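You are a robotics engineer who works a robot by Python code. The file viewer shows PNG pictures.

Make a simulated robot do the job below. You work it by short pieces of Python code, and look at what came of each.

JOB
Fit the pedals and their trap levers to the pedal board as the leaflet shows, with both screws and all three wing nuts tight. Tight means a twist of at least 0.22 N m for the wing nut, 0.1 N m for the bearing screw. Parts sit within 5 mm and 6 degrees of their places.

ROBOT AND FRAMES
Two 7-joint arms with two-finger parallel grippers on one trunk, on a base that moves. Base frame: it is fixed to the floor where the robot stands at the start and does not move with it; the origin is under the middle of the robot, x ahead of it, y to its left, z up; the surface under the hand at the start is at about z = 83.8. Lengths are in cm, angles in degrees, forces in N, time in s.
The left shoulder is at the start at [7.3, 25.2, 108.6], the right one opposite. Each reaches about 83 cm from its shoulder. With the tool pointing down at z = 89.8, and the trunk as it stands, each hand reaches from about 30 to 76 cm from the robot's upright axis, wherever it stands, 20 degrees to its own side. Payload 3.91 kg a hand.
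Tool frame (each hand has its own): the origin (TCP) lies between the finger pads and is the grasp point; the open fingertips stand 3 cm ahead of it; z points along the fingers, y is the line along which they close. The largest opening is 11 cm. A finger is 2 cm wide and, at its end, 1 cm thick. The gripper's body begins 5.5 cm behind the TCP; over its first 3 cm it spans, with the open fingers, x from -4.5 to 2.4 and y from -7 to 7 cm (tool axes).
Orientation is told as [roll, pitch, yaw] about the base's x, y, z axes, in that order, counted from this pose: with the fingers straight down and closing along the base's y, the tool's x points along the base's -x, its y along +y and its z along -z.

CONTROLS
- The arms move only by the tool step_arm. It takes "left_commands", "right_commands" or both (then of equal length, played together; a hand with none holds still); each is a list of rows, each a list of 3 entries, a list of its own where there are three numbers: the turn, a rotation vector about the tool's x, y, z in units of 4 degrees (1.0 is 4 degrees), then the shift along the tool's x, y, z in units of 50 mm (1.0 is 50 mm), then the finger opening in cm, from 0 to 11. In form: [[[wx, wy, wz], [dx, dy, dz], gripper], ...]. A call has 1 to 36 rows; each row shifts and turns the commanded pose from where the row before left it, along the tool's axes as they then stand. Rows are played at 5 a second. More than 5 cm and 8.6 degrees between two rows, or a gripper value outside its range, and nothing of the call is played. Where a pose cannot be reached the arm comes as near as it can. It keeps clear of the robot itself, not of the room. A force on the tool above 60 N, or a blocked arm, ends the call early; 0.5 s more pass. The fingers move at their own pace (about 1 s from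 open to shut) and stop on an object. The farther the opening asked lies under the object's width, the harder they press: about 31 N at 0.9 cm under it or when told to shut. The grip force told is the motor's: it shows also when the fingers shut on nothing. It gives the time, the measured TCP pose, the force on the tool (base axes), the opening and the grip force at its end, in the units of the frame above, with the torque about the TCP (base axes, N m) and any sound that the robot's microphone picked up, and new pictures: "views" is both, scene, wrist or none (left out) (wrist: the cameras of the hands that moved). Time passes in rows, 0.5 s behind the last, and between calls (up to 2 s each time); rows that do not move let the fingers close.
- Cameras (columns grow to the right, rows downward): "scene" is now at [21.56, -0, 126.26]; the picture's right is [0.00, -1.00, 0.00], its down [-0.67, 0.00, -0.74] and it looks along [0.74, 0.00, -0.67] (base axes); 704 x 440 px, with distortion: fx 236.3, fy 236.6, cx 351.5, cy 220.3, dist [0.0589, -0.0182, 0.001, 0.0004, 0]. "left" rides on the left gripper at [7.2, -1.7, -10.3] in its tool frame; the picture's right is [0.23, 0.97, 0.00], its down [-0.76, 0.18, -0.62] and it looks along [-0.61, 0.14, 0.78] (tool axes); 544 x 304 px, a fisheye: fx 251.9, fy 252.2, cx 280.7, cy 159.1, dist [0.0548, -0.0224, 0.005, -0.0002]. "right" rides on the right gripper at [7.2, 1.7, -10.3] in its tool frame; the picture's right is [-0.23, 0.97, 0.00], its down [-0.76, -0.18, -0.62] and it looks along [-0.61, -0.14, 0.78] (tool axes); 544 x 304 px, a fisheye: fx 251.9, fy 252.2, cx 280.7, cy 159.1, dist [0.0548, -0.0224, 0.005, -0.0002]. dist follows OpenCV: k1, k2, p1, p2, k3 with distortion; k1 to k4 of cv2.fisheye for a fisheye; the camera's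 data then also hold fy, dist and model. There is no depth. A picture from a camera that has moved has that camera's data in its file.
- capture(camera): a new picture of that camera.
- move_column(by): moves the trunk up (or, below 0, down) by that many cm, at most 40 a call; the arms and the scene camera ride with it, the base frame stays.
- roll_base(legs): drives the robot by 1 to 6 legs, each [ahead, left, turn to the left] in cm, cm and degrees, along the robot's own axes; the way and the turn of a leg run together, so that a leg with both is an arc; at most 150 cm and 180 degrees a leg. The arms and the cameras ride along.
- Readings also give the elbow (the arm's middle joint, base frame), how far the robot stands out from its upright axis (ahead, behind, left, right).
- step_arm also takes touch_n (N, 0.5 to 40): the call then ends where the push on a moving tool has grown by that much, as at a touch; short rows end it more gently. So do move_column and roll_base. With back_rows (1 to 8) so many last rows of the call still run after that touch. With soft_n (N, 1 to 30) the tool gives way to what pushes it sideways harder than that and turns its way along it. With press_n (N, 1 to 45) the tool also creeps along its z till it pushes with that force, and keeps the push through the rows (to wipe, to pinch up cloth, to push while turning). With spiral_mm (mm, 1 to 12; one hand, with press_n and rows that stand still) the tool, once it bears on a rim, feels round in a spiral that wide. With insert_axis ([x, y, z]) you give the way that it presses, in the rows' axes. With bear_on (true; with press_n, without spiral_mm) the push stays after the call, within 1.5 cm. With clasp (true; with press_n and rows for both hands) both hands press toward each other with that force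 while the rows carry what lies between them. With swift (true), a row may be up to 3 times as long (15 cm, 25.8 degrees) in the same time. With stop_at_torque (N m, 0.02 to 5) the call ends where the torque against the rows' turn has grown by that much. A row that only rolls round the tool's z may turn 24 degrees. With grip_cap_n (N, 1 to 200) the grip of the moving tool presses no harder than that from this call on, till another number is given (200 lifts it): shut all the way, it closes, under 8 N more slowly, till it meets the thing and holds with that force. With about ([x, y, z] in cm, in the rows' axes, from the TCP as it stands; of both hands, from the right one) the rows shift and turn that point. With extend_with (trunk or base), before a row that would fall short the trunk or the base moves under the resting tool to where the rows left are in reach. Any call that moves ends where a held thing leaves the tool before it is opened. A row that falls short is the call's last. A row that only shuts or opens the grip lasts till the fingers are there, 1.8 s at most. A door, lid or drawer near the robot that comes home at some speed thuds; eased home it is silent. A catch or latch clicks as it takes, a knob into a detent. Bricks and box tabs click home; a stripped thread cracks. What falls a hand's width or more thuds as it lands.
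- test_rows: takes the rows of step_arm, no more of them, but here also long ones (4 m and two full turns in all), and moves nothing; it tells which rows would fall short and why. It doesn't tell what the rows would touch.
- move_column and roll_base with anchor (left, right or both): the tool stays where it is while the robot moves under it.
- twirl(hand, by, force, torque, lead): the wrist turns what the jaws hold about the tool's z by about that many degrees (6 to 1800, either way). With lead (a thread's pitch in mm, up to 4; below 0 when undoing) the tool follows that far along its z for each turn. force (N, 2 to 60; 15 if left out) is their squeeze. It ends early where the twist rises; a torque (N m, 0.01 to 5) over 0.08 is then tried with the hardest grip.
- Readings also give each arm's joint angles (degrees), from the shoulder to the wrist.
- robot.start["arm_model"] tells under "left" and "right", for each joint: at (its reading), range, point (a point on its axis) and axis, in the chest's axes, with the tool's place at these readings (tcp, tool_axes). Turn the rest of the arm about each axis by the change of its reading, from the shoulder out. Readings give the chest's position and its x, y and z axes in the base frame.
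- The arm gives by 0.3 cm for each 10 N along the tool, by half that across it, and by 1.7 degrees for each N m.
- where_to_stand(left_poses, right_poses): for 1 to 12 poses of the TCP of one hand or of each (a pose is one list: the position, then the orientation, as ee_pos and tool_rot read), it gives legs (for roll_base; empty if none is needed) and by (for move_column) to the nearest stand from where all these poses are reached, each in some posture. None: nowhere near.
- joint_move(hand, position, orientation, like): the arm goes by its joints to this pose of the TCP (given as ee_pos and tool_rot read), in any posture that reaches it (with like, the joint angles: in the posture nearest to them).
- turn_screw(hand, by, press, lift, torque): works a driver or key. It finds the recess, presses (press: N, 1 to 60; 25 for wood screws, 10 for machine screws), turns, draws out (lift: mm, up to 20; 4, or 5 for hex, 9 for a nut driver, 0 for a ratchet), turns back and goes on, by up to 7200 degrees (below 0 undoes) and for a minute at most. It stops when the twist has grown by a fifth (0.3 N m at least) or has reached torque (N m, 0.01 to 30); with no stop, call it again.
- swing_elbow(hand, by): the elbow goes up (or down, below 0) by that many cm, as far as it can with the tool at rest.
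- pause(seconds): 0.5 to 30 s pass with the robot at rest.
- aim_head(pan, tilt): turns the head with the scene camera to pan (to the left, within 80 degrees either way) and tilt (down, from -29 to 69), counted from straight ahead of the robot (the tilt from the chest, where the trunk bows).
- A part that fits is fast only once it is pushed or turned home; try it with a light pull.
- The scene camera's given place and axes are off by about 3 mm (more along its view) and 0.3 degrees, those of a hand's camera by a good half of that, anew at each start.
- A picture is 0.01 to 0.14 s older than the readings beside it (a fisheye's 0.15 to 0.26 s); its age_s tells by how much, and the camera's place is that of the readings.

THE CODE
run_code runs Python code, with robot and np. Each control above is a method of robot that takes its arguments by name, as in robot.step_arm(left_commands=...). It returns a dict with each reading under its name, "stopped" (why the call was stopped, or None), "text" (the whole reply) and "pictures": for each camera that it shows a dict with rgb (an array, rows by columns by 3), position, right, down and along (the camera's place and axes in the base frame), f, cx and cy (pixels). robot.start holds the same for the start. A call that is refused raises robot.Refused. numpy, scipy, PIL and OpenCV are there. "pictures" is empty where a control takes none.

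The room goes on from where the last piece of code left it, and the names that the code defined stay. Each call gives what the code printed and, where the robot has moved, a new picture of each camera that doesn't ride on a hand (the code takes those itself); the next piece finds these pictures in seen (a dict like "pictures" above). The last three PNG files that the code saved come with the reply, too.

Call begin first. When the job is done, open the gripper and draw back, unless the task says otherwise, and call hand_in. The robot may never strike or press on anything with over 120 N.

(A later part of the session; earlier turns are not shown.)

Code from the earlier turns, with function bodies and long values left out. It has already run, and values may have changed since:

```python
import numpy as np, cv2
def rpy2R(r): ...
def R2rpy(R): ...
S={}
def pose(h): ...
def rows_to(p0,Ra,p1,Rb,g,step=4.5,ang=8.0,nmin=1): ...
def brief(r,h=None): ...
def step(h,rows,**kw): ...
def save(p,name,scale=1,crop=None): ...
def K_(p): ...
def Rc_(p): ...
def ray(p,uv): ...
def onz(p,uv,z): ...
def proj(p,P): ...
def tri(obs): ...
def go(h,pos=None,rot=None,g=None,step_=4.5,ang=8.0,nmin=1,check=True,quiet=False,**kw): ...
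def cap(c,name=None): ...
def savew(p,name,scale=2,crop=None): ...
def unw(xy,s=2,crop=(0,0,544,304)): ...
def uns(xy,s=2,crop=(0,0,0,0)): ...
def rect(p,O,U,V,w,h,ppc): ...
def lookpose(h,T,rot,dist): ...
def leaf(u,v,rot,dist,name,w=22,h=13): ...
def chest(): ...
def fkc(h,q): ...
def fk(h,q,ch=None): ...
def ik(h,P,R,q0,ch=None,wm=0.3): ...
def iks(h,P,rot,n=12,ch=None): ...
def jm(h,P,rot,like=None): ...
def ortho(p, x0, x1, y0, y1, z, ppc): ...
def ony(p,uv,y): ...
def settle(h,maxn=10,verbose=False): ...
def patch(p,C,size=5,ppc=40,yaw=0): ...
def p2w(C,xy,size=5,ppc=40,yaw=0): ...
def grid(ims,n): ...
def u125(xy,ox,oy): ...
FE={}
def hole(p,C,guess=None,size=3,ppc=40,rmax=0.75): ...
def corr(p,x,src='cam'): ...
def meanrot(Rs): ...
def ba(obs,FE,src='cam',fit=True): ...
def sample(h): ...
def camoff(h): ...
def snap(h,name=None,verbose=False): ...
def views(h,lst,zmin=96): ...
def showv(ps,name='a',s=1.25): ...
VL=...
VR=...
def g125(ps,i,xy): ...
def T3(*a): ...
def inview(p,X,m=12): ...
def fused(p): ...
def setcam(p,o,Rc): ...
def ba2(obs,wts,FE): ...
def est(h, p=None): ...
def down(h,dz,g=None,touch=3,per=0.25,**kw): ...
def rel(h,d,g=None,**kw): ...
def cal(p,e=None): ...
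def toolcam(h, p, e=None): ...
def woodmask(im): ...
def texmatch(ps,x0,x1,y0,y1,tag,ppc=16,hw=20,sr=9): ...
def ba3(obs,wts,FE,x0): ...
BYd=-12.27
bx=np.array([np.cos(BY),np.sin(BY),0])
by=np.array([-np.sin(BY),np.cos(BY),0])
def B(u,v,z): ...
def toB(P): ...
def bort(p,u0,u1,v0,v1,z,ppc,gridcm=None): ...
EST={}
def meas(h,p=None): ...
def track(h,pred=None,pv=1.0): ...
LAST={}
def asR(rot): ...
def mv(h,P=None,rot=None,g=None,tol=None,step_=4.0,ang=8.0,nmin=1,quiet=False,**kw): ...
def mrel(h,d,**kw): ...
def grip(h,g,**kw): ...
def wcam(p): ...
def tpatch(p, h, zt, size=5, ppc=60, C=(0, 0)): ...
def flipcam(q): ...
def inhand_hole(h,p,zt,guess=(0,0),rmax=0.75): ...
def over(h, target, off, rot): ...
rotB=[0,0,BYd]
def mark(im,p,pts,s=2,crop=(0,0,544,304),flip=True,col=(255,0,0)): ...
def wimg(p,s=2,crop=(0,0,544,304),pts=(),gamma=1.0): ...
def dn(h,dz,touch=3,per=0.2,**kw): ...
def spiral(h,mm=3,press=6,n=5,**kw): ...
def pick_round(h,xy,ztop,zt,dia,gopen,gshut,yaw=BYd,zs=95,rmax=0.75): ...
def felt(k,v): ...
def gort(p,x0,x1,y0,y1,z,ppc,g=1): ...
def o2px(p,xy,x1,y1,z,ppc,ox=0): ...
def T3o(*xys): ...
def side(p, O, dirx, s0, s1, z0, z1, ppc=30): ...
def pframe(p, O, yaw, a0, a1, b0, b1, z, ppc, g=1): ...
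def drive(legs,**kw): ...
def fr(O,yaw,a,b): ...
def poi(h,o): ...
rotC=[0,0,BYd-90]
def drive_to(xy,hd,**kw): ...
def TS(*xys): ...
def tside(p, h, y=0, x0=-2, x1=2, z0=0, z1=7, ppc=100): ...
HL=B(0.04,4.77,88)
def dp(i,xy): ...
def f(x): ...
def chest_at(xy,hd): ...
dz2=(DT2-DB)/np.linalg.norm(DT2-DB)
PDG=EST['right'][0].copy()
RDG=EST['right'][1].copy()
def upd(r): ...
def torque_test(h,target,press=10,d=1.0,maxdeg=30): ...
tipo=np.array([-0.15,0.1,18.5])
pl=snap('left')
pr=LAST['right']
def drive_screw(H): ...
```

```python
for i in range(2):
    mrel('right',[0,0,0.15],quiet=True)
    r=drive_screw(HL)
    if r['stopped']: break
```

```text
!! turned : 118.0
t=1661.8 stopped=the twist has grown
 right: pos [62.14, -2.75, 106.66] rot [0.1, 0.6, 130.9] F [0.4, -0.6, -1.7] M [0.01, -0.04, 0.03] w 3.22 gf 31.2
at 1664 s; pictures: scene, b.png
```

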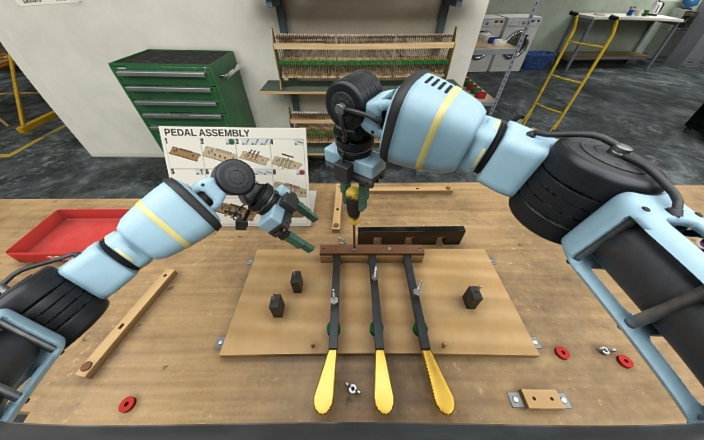

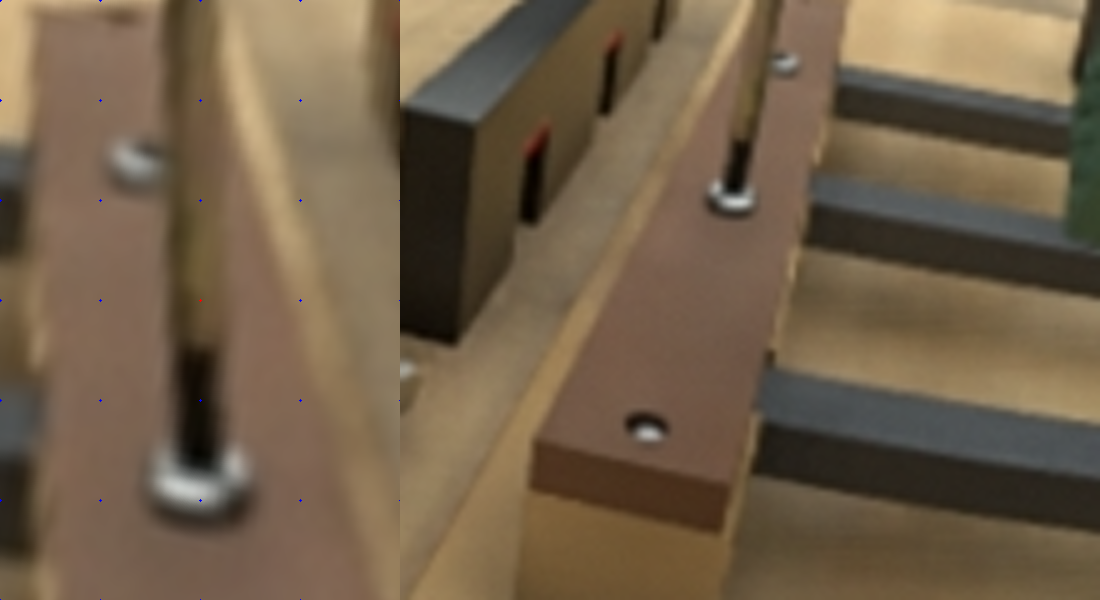

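```python
r=step('right',[[[0,0,0],[0,0,0],0]]*4,press_n=10,bear_on=True); print(r['right_force'],r['right_moment'],r['right_joint angles'])
ms=[]
for i in range(14):
    r=step('right',[[[0,0,0.25],[0,0,0],0]],press_n=10,bear_on=True); ms.append(r['right_moment'][2]); print(ms[-1],r['right_tool_rot'],r['right_ee_pos'][2],r['right_force'])
    if len(ms)>=5 and np.mean(ms[-3:])>=0.2: break
```

```text
[-0.4, -0.2, 10.1] [-0.07, 0.09, 0.01] [109.1, 5.3, -81.4, 65.3, -93.8, 98.3, 96.2]
0.05 [0.4, 0.4, 130.1] 106.72 [-1.5, -1.3, 9.0]
0.04 [0.2, 0.8, 129.1] 106.58 [-0.6, -0.2, 9.5]
0.19 [0.5, 0.8, 128.2] 106.6 [-1.5, -0.4, 8.6]
0.2 [0.3, 0.4, 127.5] 106.71 [-0.7, -0.4, 10.0]
0.23 [0.4, 0.4, 126.4] 106.71 [-0.3, -0.5, 9.1]
at 1668 s; pictures: scene
```

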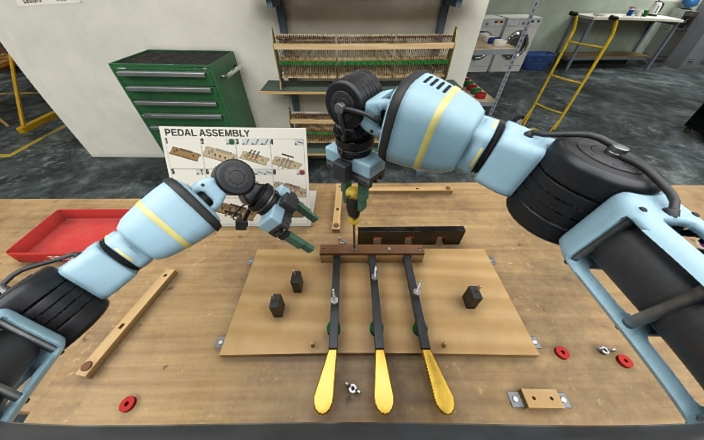

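```python
step('right',[[[0,0,-0.3],[0,0,0],0]]); step('right',[[[0,0,0],[0,0,-0.06],0]]*6); EST.pop('right',None)
track('right'); mrel('right',[0,0,7.5],step_=2.5,quiet=True)
pl=snap('left'); save(wimg(pl,4,(140,0,400,150)),'a')
mv('left',B(-3,30,103),[0,-20,BYd-90],quiet=True); mv('left',B(-5,38,105),[0,0,-60],quiet=True)
mv('right',B(-5,-7,116),[0,0,-170],quiet=True); mv('right',B(-5.5,-7,116),[0,0,-102.3],quiet=True); print(S['right_joint angles'])
drive_to(B(-70,6,0),BYd); drive_to(B(-70,-42,0),BYd)
print(toB(pose('right')[0]))
mv('right',B(-26,-58,112),[0,45,-103],step_=3,ang=6,quiet=True)
mv('right',PDG+1.5*bx+[0,0,18],RDG,step_=3,ang=6,quiet=True)
mv('right',PDG+1.5*bx-0.3*dz2+[0,0,6],RDG,step_=3,tol=0.1); print(S['right_joint angles'])
p=LAST['right']; q=toolcam('right',p)
b=wimg(p,3,(100,10,440,220),pts=[B(-32,-64.9,82),B(-36.45,-64.9,82),FE['r3']]); mark(b,q,[[0,0,18.55]],3,(100,10,440,220)); save(b,'b')
```

```text
[119.7, 27.4, -82.2, 88.9, -79.9, 103.2, -27.0]
None [-6.13, 13.93, -12.2] [-3.84, 13.05, 121.45] [50.16, 34.32, 105.35] [40.37, -9.51, 115.8] [0.5, -0.1, -1.0]
None [-16.74, -34.25, -12.6] [-14.33, -34.81, 121.39] [39.92, -13.79, 105.23] [29.85, -57.57, 115.69] [1.0, -0.6, -1.1]
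[-19.901 -55.651 115.69 ]
right at [ 17.793 -60.022  90.005] [   2.05   85.75 -101.92] F [-0.13, 0.73, -0.9] w 3.18 gf 31.3
[42.2, 56.0, -54.2, 97.5, -27.5, 53.4, -109.5]
at 1718 s; pictures: scene, a.png, b.png
```

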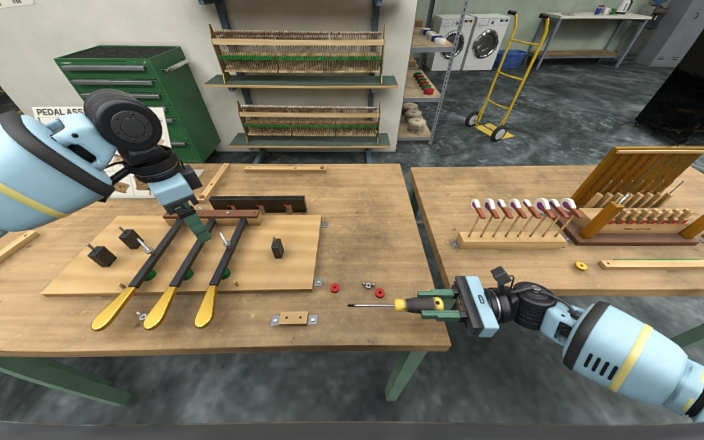

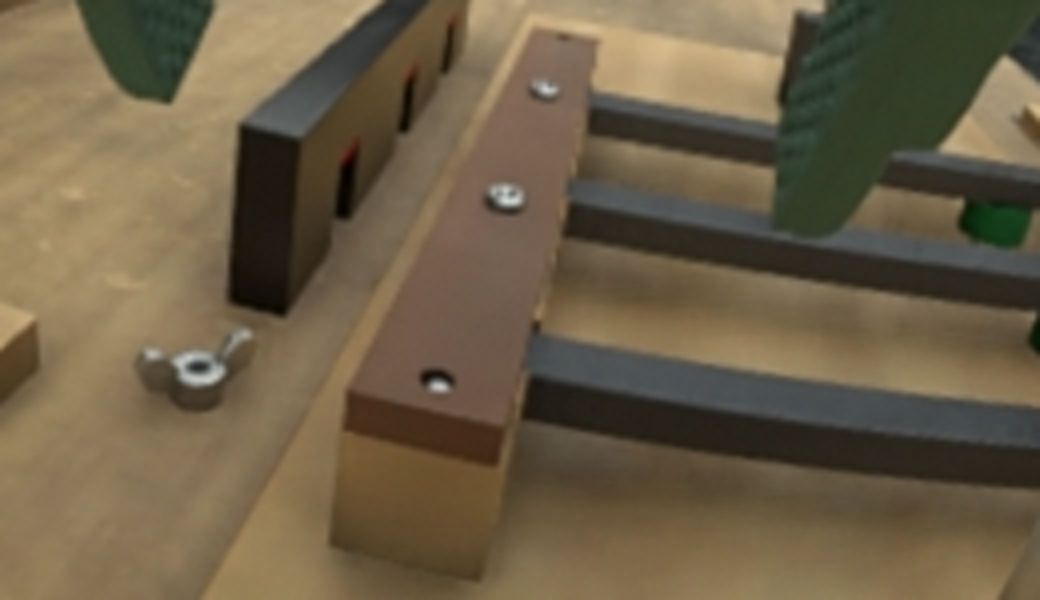

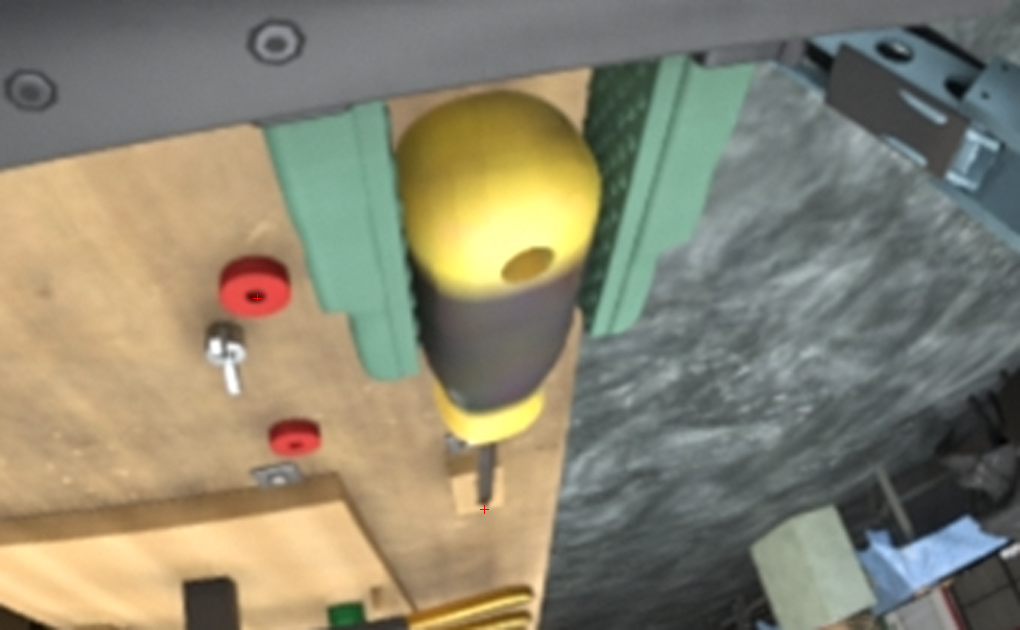

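```python
mrel('right',[0,0,-5],step_=0.8,touch_n=4)
dn('right',1.4,touch=2.5,per=0.1); print(PDG[2])
assert abs(EST['right'][0][2]-PDG[2])<0.3
grip('right',3.7); a=wimg(LAST['right'],2.5,(150,10,390,200))
grip('right',5.0); b=wimg(LAST['right'],2.5,(150,10,390,200))
upd(robot.pause(seconds=2)); c=wimg(snap('right'),2.5,(150,10,390,200))
save(np.hstack([a,b,c]),'a')
```

```text
right at [ 17.811 -59.944  85.162] [   1.92   85.78 -102.1 ] F [-0.13, 0.02, -0.5] w 3.18 gf 31.1
right at [ 17.794 -59.91   84.054] [   2.09   85.78 -101.79] F [-0.01, -0.25, -0.89] M [-0.08, 0.04, 0.01] w 3.18 TOUCH
83.9746020067156
grip 3.68 0.0 [0.23, 0.03, 0.04] None
grip 4.96 0.1 [-0.07, -0.27, 0.24] None
at 1739 s; pictures: scene, a.png
```

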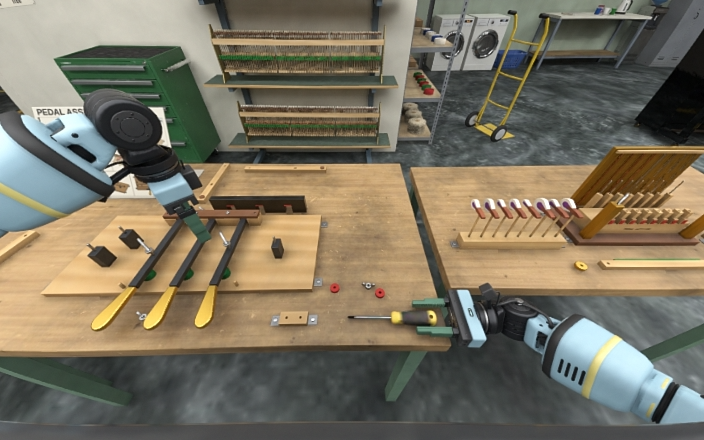

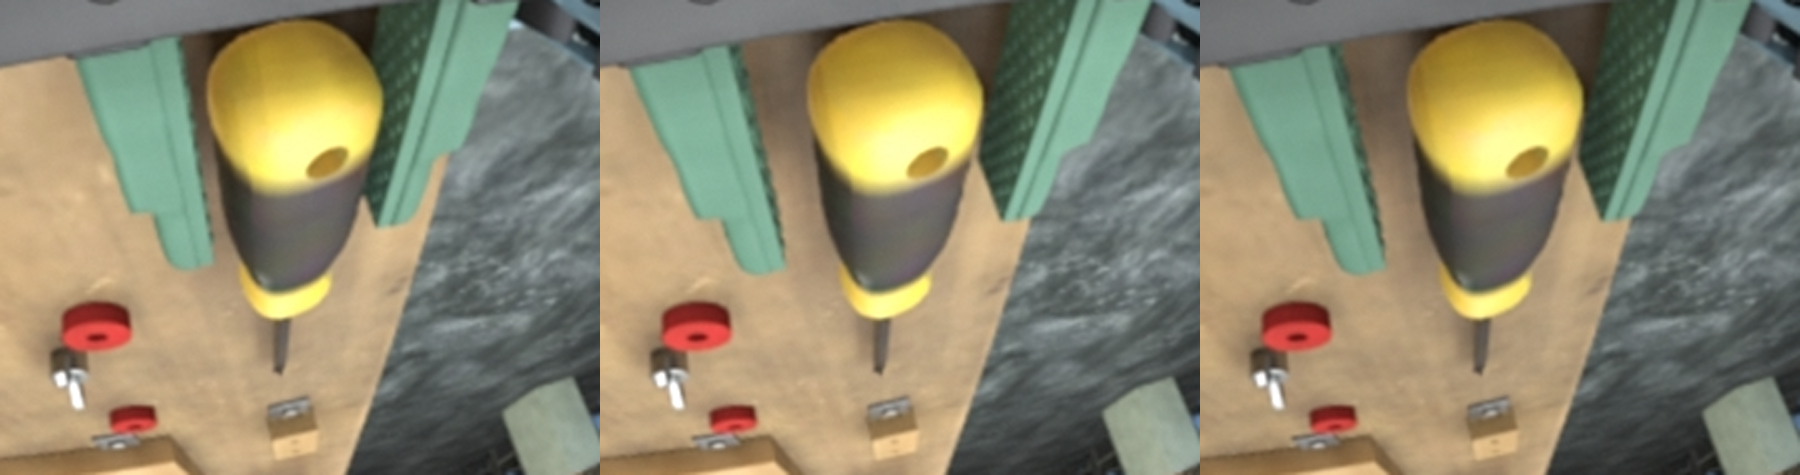

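```python
mrel('right',-8*dz2,step_=1.5,quiet=True)
mrel('right',[0,0,14],step_=3,quiet=True)
mv('right',B(-28,-66,108),[0,45,-103],step_=3,ang=7,quiet=True)
mv('right',B(-24,-68,111),[0,0,-102.3],g=8,step_=3,ang=7,quiet=True)
mv('left',B(-24,-6,112),[0,0,-60],quiet=True)
drive_to(B(-70,-2,0),BYd); drive_to(B(-56,-2,0),BYd)
r=upd(robot.move_column(by=-10)); EST.clear(); print(r['stopped'],S['chest position'],S['left_ee_pos'],S['right_ee_pos'],S['trunk travel left (down, up)'])
VT=[]
for P,rot in [(B(4,-14,99),[0,-10,BYd]),(B(6,-14,99),[0,-3,BYd-90])]:
    mv('right',P,rot,g=11,quiet=True); VT.append(LAST['right'])
showv(VT,'a',1.25)
save(np.vstack([side(wcam(p),B(5.2,0,0),-by,-6,31,80,92,36) for p in (VT[0],VL[5],VR[6])]),'b')
```

```text
None [-6.83, 5.57, -13.2] [-5.18, 4.73, 121.52] [45.62, 30.3, 112.21] [32.07, -29.72, 111.12] [0.8, -0.2, 0.6]
None [5.45, 1.95, -12.5] [7.45, 1.82, 121.5] [57.77, 28.35, 112.15] [45.11, -32.24, 111.05] [-0.4, 0.2, -0.2]
None [10.51, 1.22, 110.98] [57.85, 28.27, 102.25] [45.21, -32.35, 101.21] [-36.5, 14.9]
at 1778 s; pictures: scene, a.png, b.png
```

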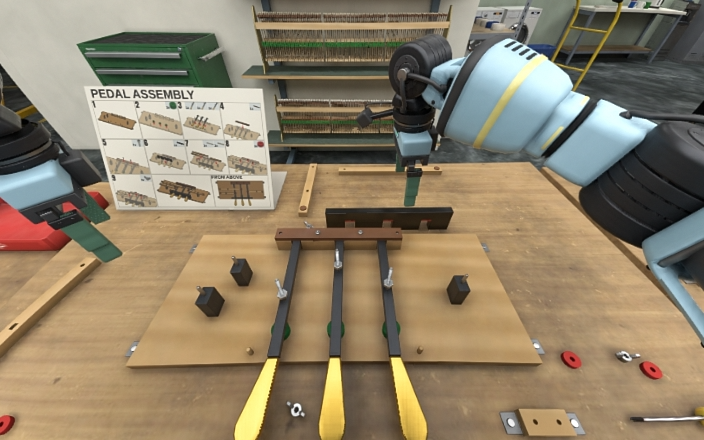

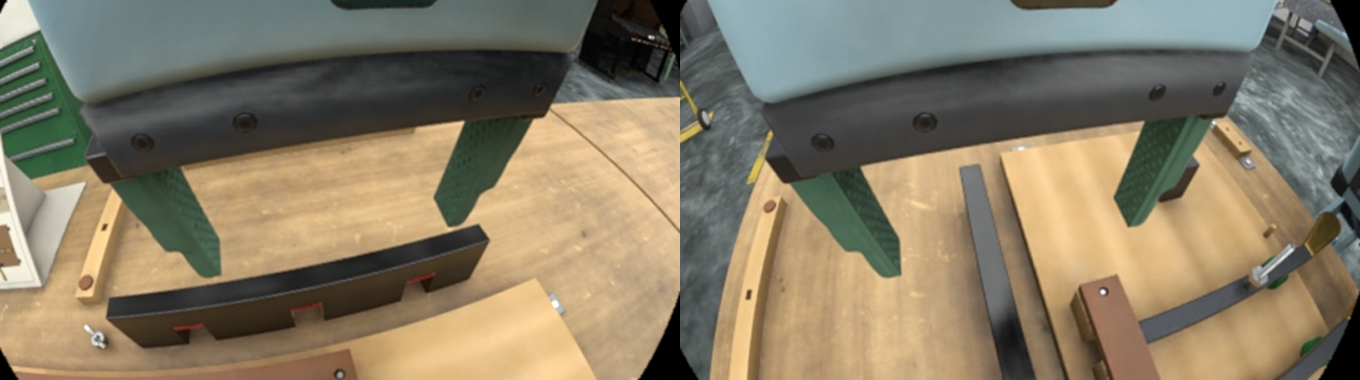

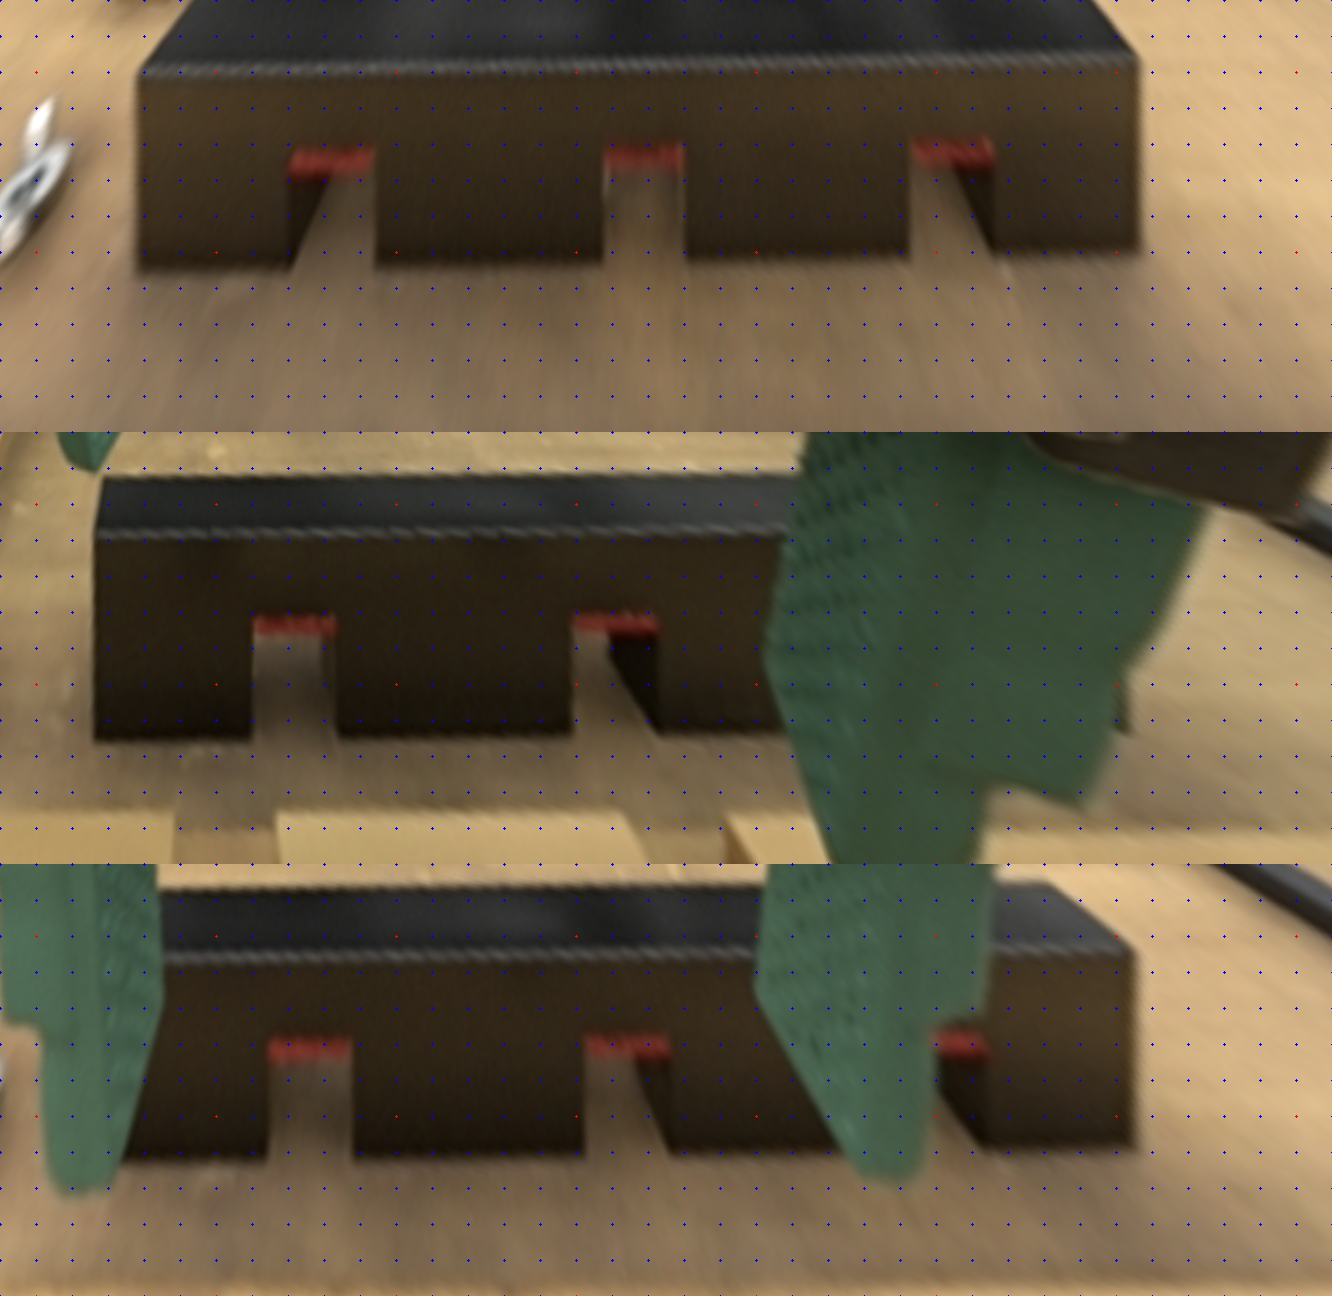

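```python
TW=[wcam(p) for p in (VT[0],VL[5],VR[6])]
def sp(i,xy):
    W=B(5.2,0,0)-by*(-6+(xy[0]+.5)/36)+[0,0,92-(xy[1]-432*i+.5)/36]; return (TW[i],proj(TW[i],W))
for i,xys in {0:[(137,272),(289,269),(377,268),(603,264),(686,263),(908,259),(994,257),(1140,253)],1:[(94,741),(252,740),(338,739),(572,737),(658,736)],2:[(268,1161),(353,1160),(584,1157),(670,1156),(1135,1149)]}.items():
    print([toB(onz(*sp(i,xy),82))[:2].round(2) for xy in xys])
print('TL',toB(T3(sp(0,(138,73)),sp(1,(95,533)))))
print('TR',toB(T3(sp(0,(1139,58)),sp(2,(1136,949)))))
print('notch',toB(T3(sp(0,(645,156)),sp(1,(615,623)),sp(2,(628,1046)))))
save(np.vstack([bort(wcam(p),4,12,-30,4,88.0,38,1) for p in VT]),'a')
```

```text
[array([6.24, 3.63]), array([ 6.28, -0.99]), array([ 6.29, -3.69]), array([  6.34, -10.64]), array([  6.36, -13.21]), array([  6.41, -20.13]), array([  6.44, -22.83]), array([  6.49, -27.47])]
[array([6.2 , 3.54]), array([ 6.22, -1.13]), array([ 6.24, -3.69]), array([  6.28, -10.66]), array([  6.31, -13.23])]
[array([ 6.23, -1.27]), array([ 6.24, -3.81]), array([  6.3 , -10.74]), array([  6.32, -13.34]), array([  6.44, -27.52])]
[67.902 -5.299 88.195] 0.1
TL [ 6.174  3.512 88.195]
[ 61.558 -35.549  88.181] 0.4
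TR [  6.403 -27.395  88.181]
[ 64.721 -20.458  85.394] 0.7
notch [  6.287 -11.976  85.394]
at 1778 s; pictures: a.png
```

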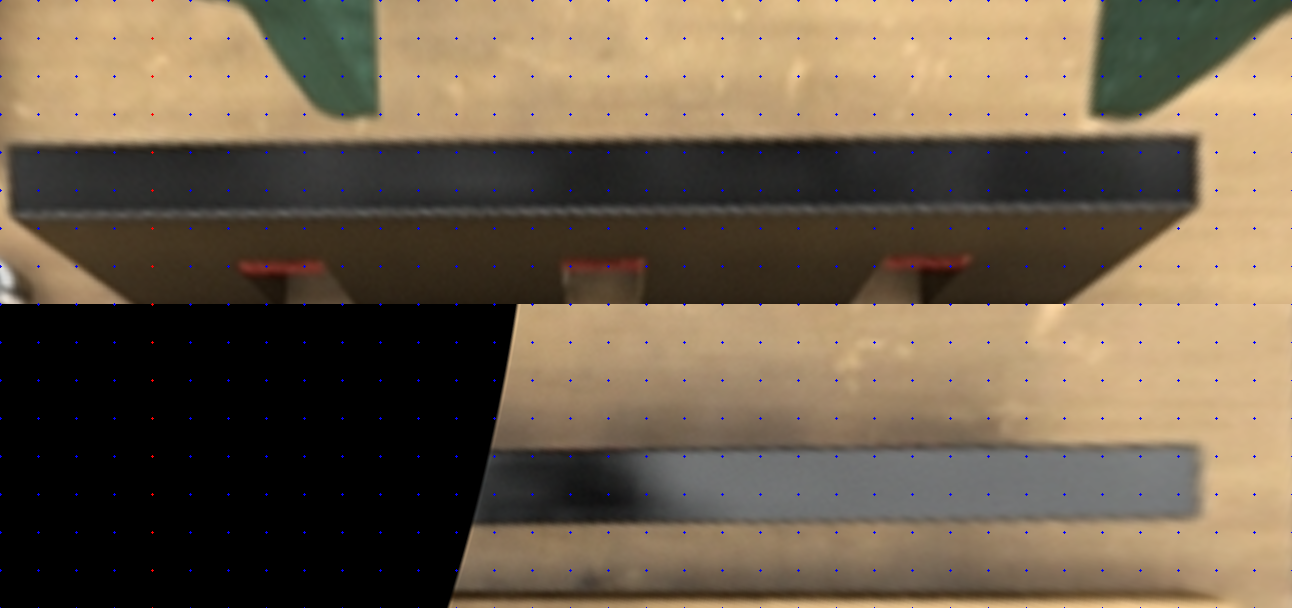

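```python
rotT=[0,0,BYd-90+0.46]
mv('right',B(7.24,-11.96,94),rotT,g=4.5,quiet=True)
mv('right',B(7.24,-11.96,88.5),rotT,g=4.5,tol=0.07,step_=1.5); print(S['right_joint angles'])
a=tpatch(LAST['right'],'right',0.3,10,60,C=(2,0))
grip('right',0); ZG=EST['right'][0].copy(); RG=EST['right'][1].copy(); print(toB(ZG),R2rpy(RG))
mrel('right',[0,0,2],step_=0.5); print(S['right_moment'])
b=tpatch(LAST['right'],'right',0.3,10,60,C=(2,0))
save(np.hstack([a,b]),'a')
```

```text
right at [ 65.608 -20.664  88.529] [  -0.02   -0.06 -101.81] F [-0.28, 0.14, -0.38] w 4.53 gf 0.0
[114.2, 11.9, -83.7, 57.8, -97.3, 91.6, -45.2]
grip 1.95 31.0 [0.78, 0.13, 0.26] None
[  7.192 -11.993  88.536] [  -0.018   -0.058 -101.807]
right at [ 65.649 -20.666  90.568] [  -0.12   -0.06 -101.84] F [0.07, 0.27, -2.18] w 1.95 gf 31.4
[0.0, -0.01, 0.0]
at 1790 s; pictures: scene, a.png
```

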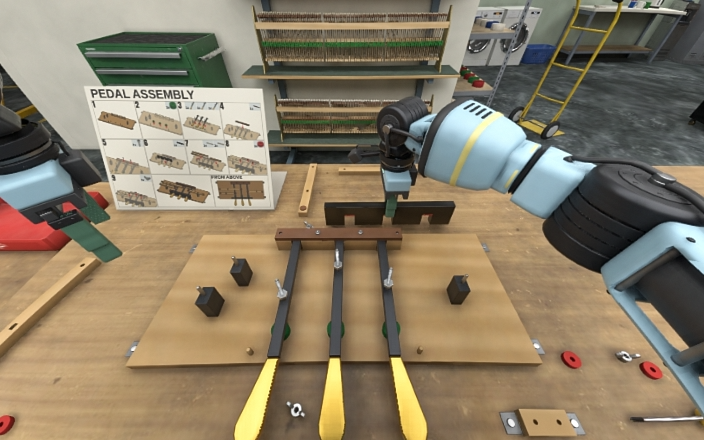

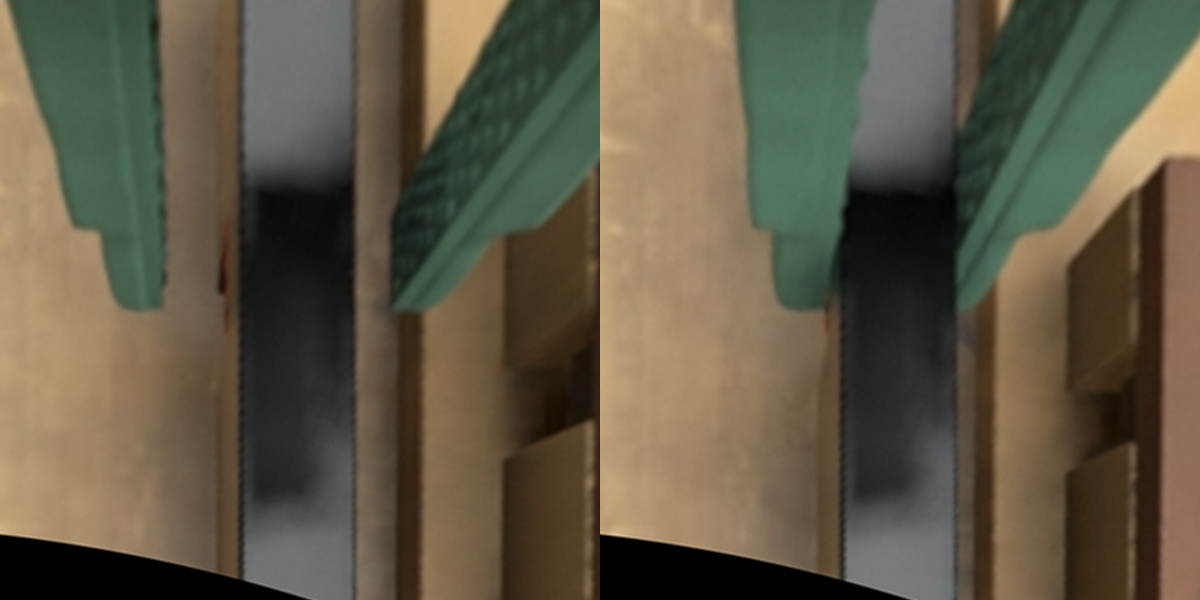

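```python
mv('right',B(5,-11,101.5),rotT,step_=3,quiet=True)
mv('right',B(-22.6,-0.02,101.5),rotC,step_=3,quiet=True)
mv('right',B(-22.6,-0.02,93.8),rotC,step_=2,tol=0.07); print(S['right_joint angles'])
mv('left',B(-18,32,100),[0,-20,BYd-90],g=9,quiet=True)
try: mv('left',B(-21,23,95.5),[0,-30,BYd-90],g=9)
except RuntimeError as e: print(e)
pl=LAST['left']; track('right',EST['right'][:2],0.04**2); print(toB(EST['right'][0]),R2rpy(EST['right'][1]))
save(wimg(pl,2.5),'a')
```

```text
right at [38.979 -2.649 93.777] [   0.2    -0.23 -102.43] F [-0.14, 0.05, -2.17] w 1.95 gf 31.0
[122.0, 9.1, -86.4, 117.2, -86.5, 92.8, 18.1]
left at [45.462 19.537 95.571] [  -0.03  -30.31 -102.42] F [0.1, 0.22, -0.22] w 9.01 gf 0.1
[-22.676  -0.056  93.768] [   0.199   -0.229 -102.426]
at 1816 s; pictures: scene, a.png
```

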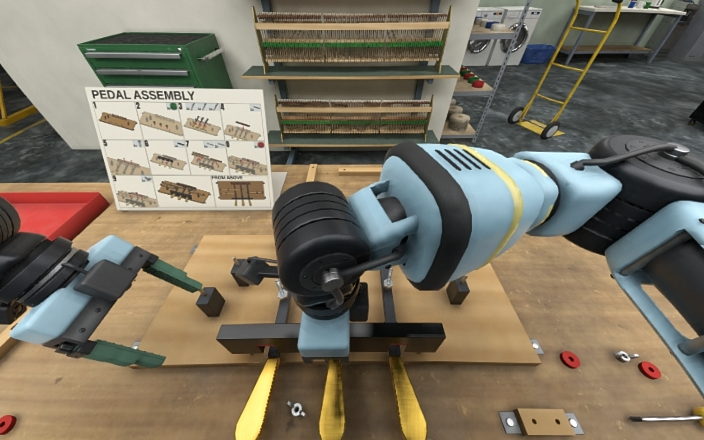

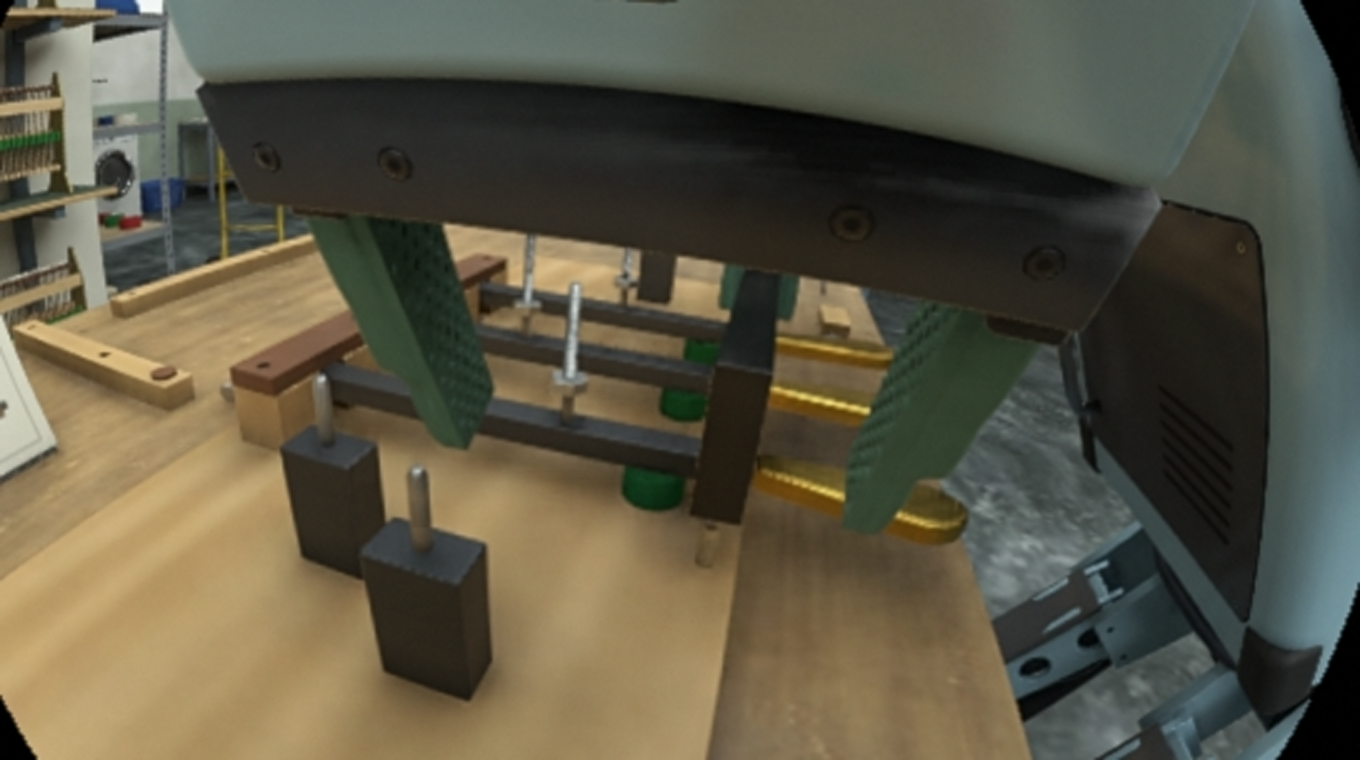

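```python
mv('right',B(-22.6,-0.02,92.7),rotC,step_=0.5,tol=0.07,touch_n=4)
pl=snap('left'); q=wcam(pl)
save(np.hstack([side(q,B(-22.6,v,0),bx,-2.5,2.5,82.5,93.5,80) for v in(15.5,13.78)]),'a')
sc=cap('scene'); save(bort(sc,-26,-18,-18,18,EST['right'][0][2]-0.34,36,1),'b')
```

```text
right at [39.057 -2.64  92.721] [  -0.29    0.15 -102.37] F [-0.11, -0.09, -2.35] w 1.95 gf 31.3
at 1826 s; pictures: scene, a.png, b.png
```

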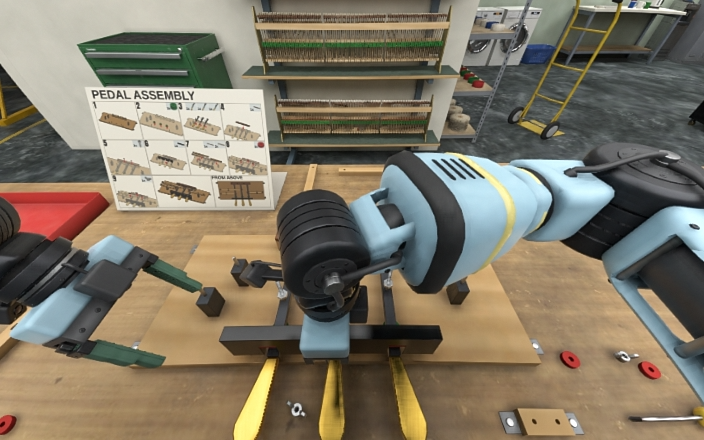

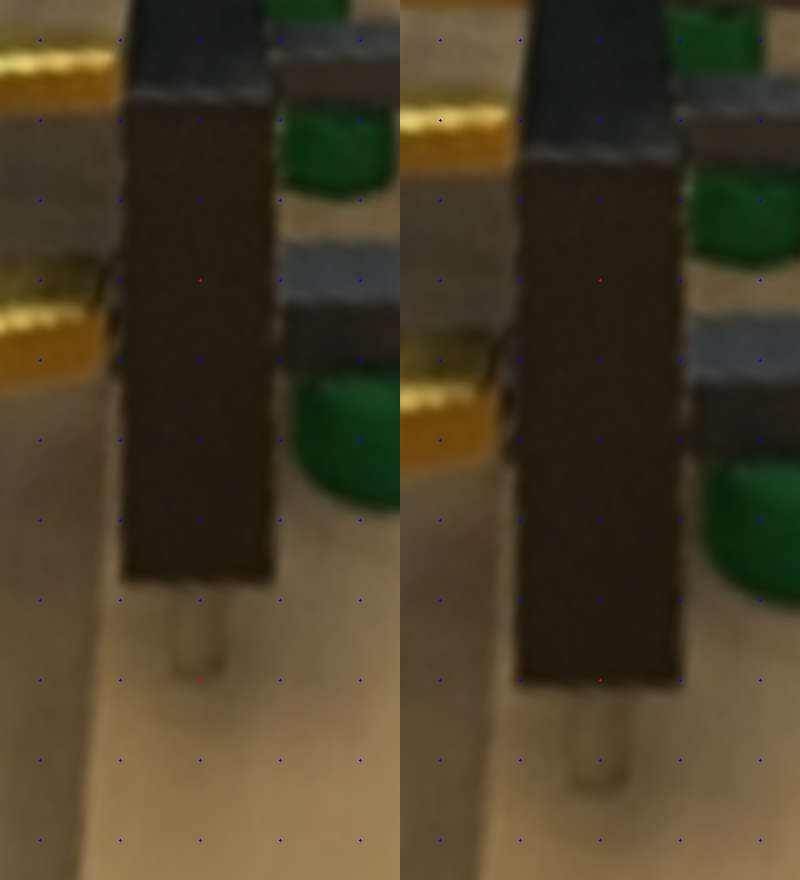

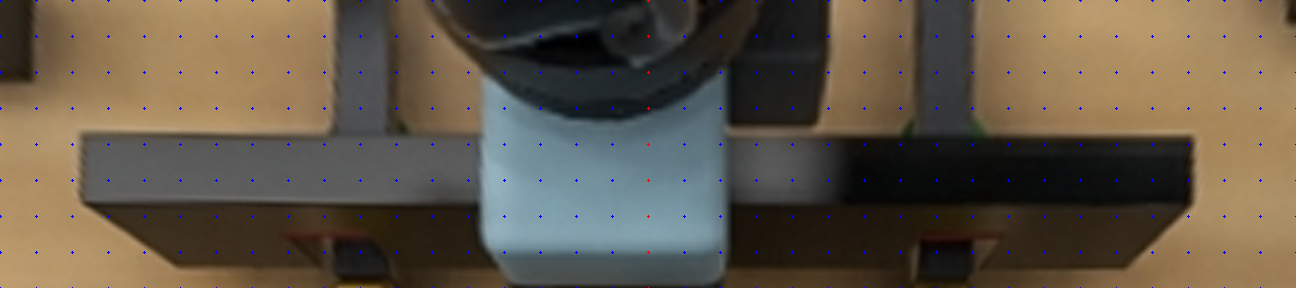

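```python
dn('right',2.6,touch=4,per=0.1); print('expected',ZG[2]+1.8,toB(EST['right'][0]))
pl=snap('left'); q=wcam(pl)
save(side(q,B(-22.6,15.5,0),bx,-2.5,2.5,82.5,93.5,60),'a')
```

```text
right at [39.09  -2.646 91.935] [  -0.35   -0.11 -102.37] F [-0.67, -2.28, -1.44] M [-0.08, 0.01, 0.02] w 1.95 TOUCH
expected 90.33621366673874 [-22.544  -0.018  91.935]
at 1833 s; pictures: scene, a.png
```

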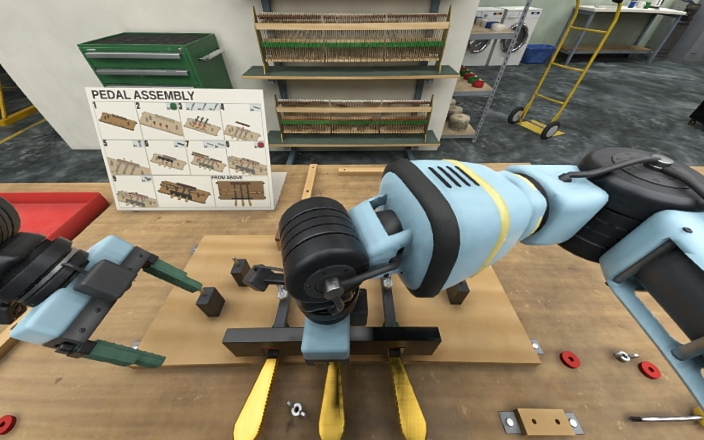

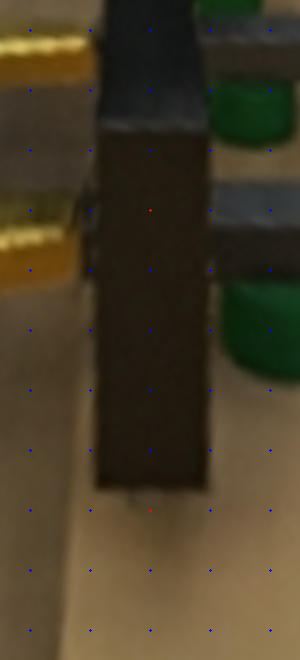

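```python
mrel('right',-0.1*by-0.03*bx)
dn('right',1.8,touch=5,per=0.1); print('expected',ZG[2]+1.8,toB(EST['right'][0]))
```

```text
right at [39.122 -2.734 91.933] [  -0.38   -0.05 -102.3 ] F [-0.15, -0.59, -2.34] w 1.95 gf 31.8
right at [39.033 -2.765 91.457] [  -0.3     0.01 -102.43] F [-0.1, -0.17, -1.92] M [-0.02, -0.04, -0.02] w 1.95 TOUCH
expected 90.33621366673874 [-22.574  -0.146  91.457]
at 1837 s; pictures: scene
```

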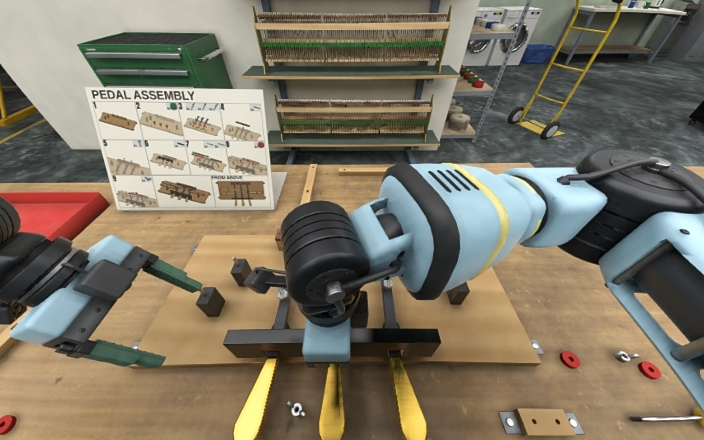

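```python
for i in range(5):
    r=dn('right',0.3,touch=14,per=0.1)
    if r['stopped'] or EST['right'][0][2]<ZG[2]+1.85: break
print('expected',ZG[2]+1.8,toB(EST['right'][0]),S['right_ee_pos'])
pl=snap('left'); q=wcam(pl)
save(side(q,B(-22.6,15.5,0),bx,-2.5,2.5,82.5,93.5,60),'a')
```

```text
right at [39.027 -2.781 91.098] [  -0.3     0.05 -102.38] F [0.11, -0.69, -2.05] M [-0.01, -0.01, 0.04] w 1.95 free
right at [39.032 -2.759 90.888] [  -0.05    0.07 -102.4 ] F [2.13, -0.97, -1.87] M [-0.03, -0.14, 0.05] w 1.95 free
right at [38.97  -2.787 90.572] [  -0.33    0.07 -102.38] F [0.38, -0.03, -2.21] M [0.02, 0.04, 0.06] w 1.95 free
right at [38.974 -2.825 90.363] [  -0.3   -0.1 -102.4] F [-0.24, -0.51, 0.02] M [-0.14, -0.01, 0.04] w 1.95 free
expected 90.33621366673874 [-22.62   -0.217  90.363] [39.01, -2.86, 90.52]
at 1849 s; pictures: scene, a.png
```

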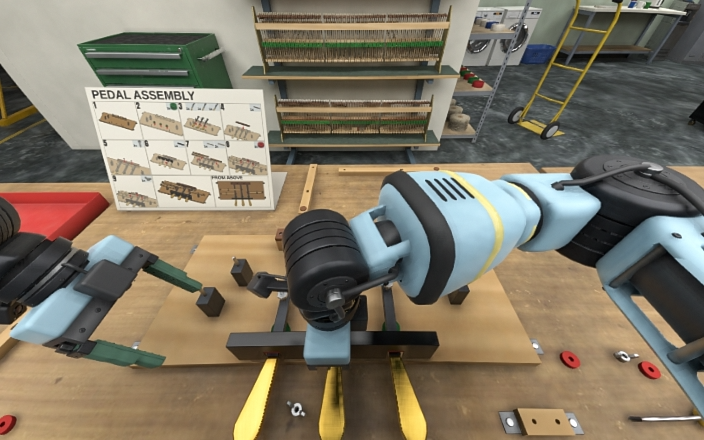

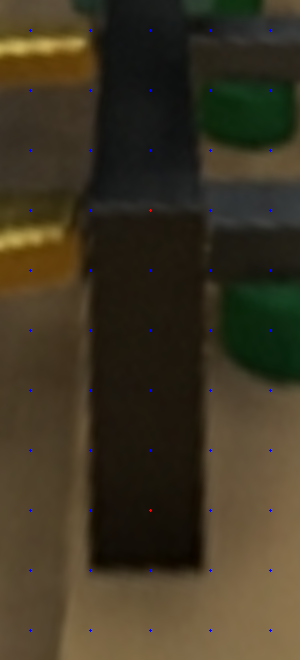

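```python
r=dn('right',0.6,touch=9,per=0.06); print(S['right_ee_pos'])
grip('right',4.0); mrel('right',[0,0,9],step_=2,quiet=True)
pl=snap('left'); q=wcam(pl)
save(side(q,B(-22.6,15.4,0),bx,-2.5,2.5,82.5,93.5,60),'a')
mv('left',B(-20,36,101),[0,-10,BYd-90],quiet=True)
mv('right',B(-18,-30,102),rotC,quiet=True)
sc=cap('scene'); save(bort(sc,-36,4,-26,26,86.6,22),'b')
```

```text
right at [38.922 -2.787 90.451] [   0.03   -0.06 -102.42] F [2.08, -0.27, -0.94] M [-0.04, -0.08, 0.03] w 1.95 TOUCH
[38.97, -2.85, 90.52]
grip 3.96 0.0 [-0.32, 0.05, 0.03] None
at 1867 s; pictures: scene, a.png, b.png
```

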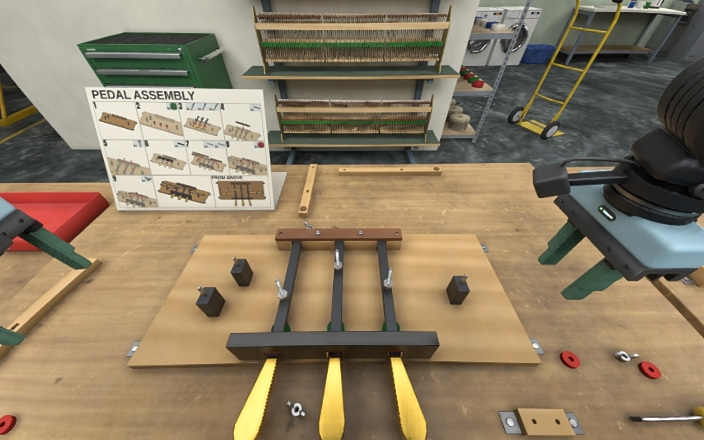

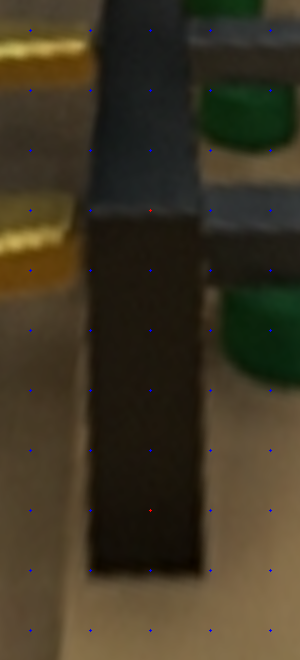

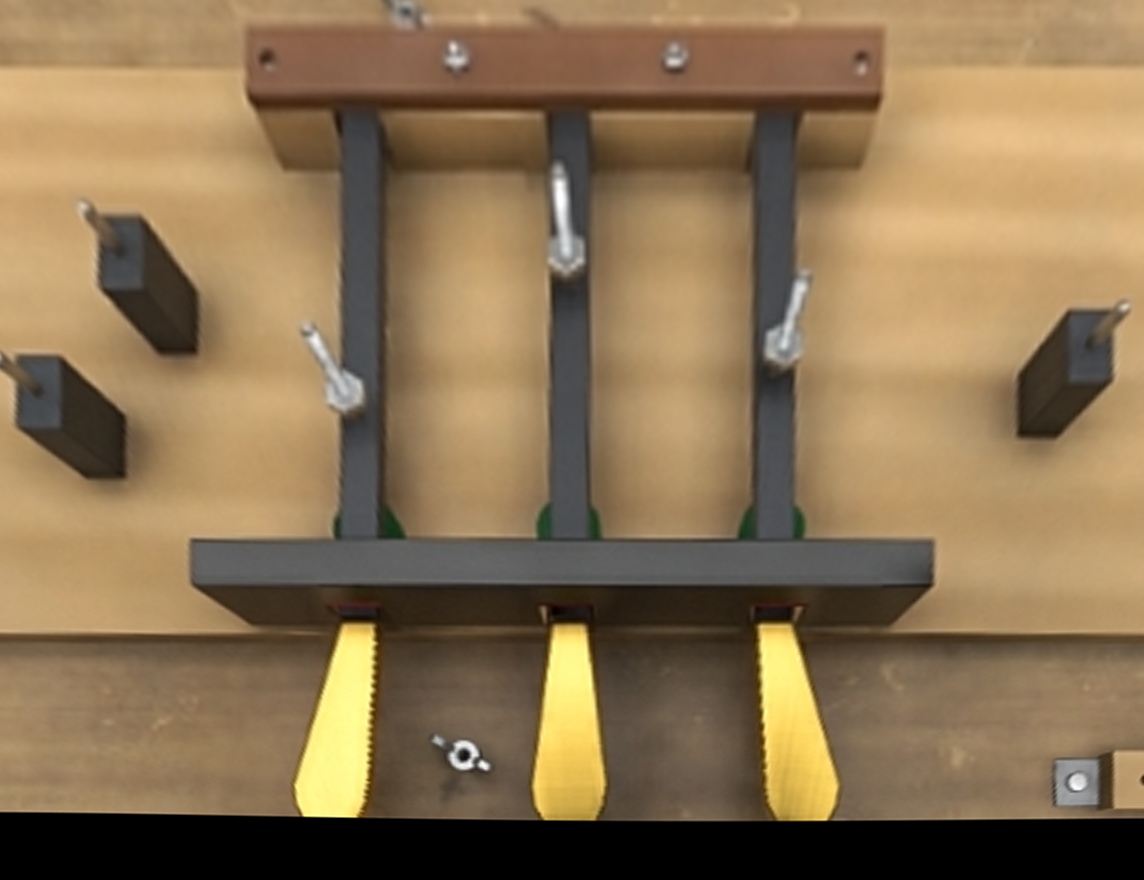

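```python
VV=[]
for P,rot in [([56,53,97],[0,0,-110]),([61,52,97],[0,-5,65]) ]:
    if rot[2]>0: mv('left',P,[0,0,-20],g=11,quiet=True)
    mv('left',P,rot,g=11,quiet=True); VV.append(LAST['left'])
save(np.hstack([gort(wcam(p),44,74,44,62,83.8,34) for p in VV]),'a')
mv('left',[58,40,100],[0,0,-12],quiet=True)
VP=[]
for P,rot in [(B(-11,15,99),[0,-10,BYd]),(B(-12,12,99),[0,-15,BYd-90]),(B(-12,2,99.5),[0,-20,BYd-60])]:
    mv('left',P,rot,g=11,quiet=True); VP.append(LAST['left'])
showv(VP,'b',1.25)
```

```text
at 1894 s; pictures: scene, a.png, b.png
```

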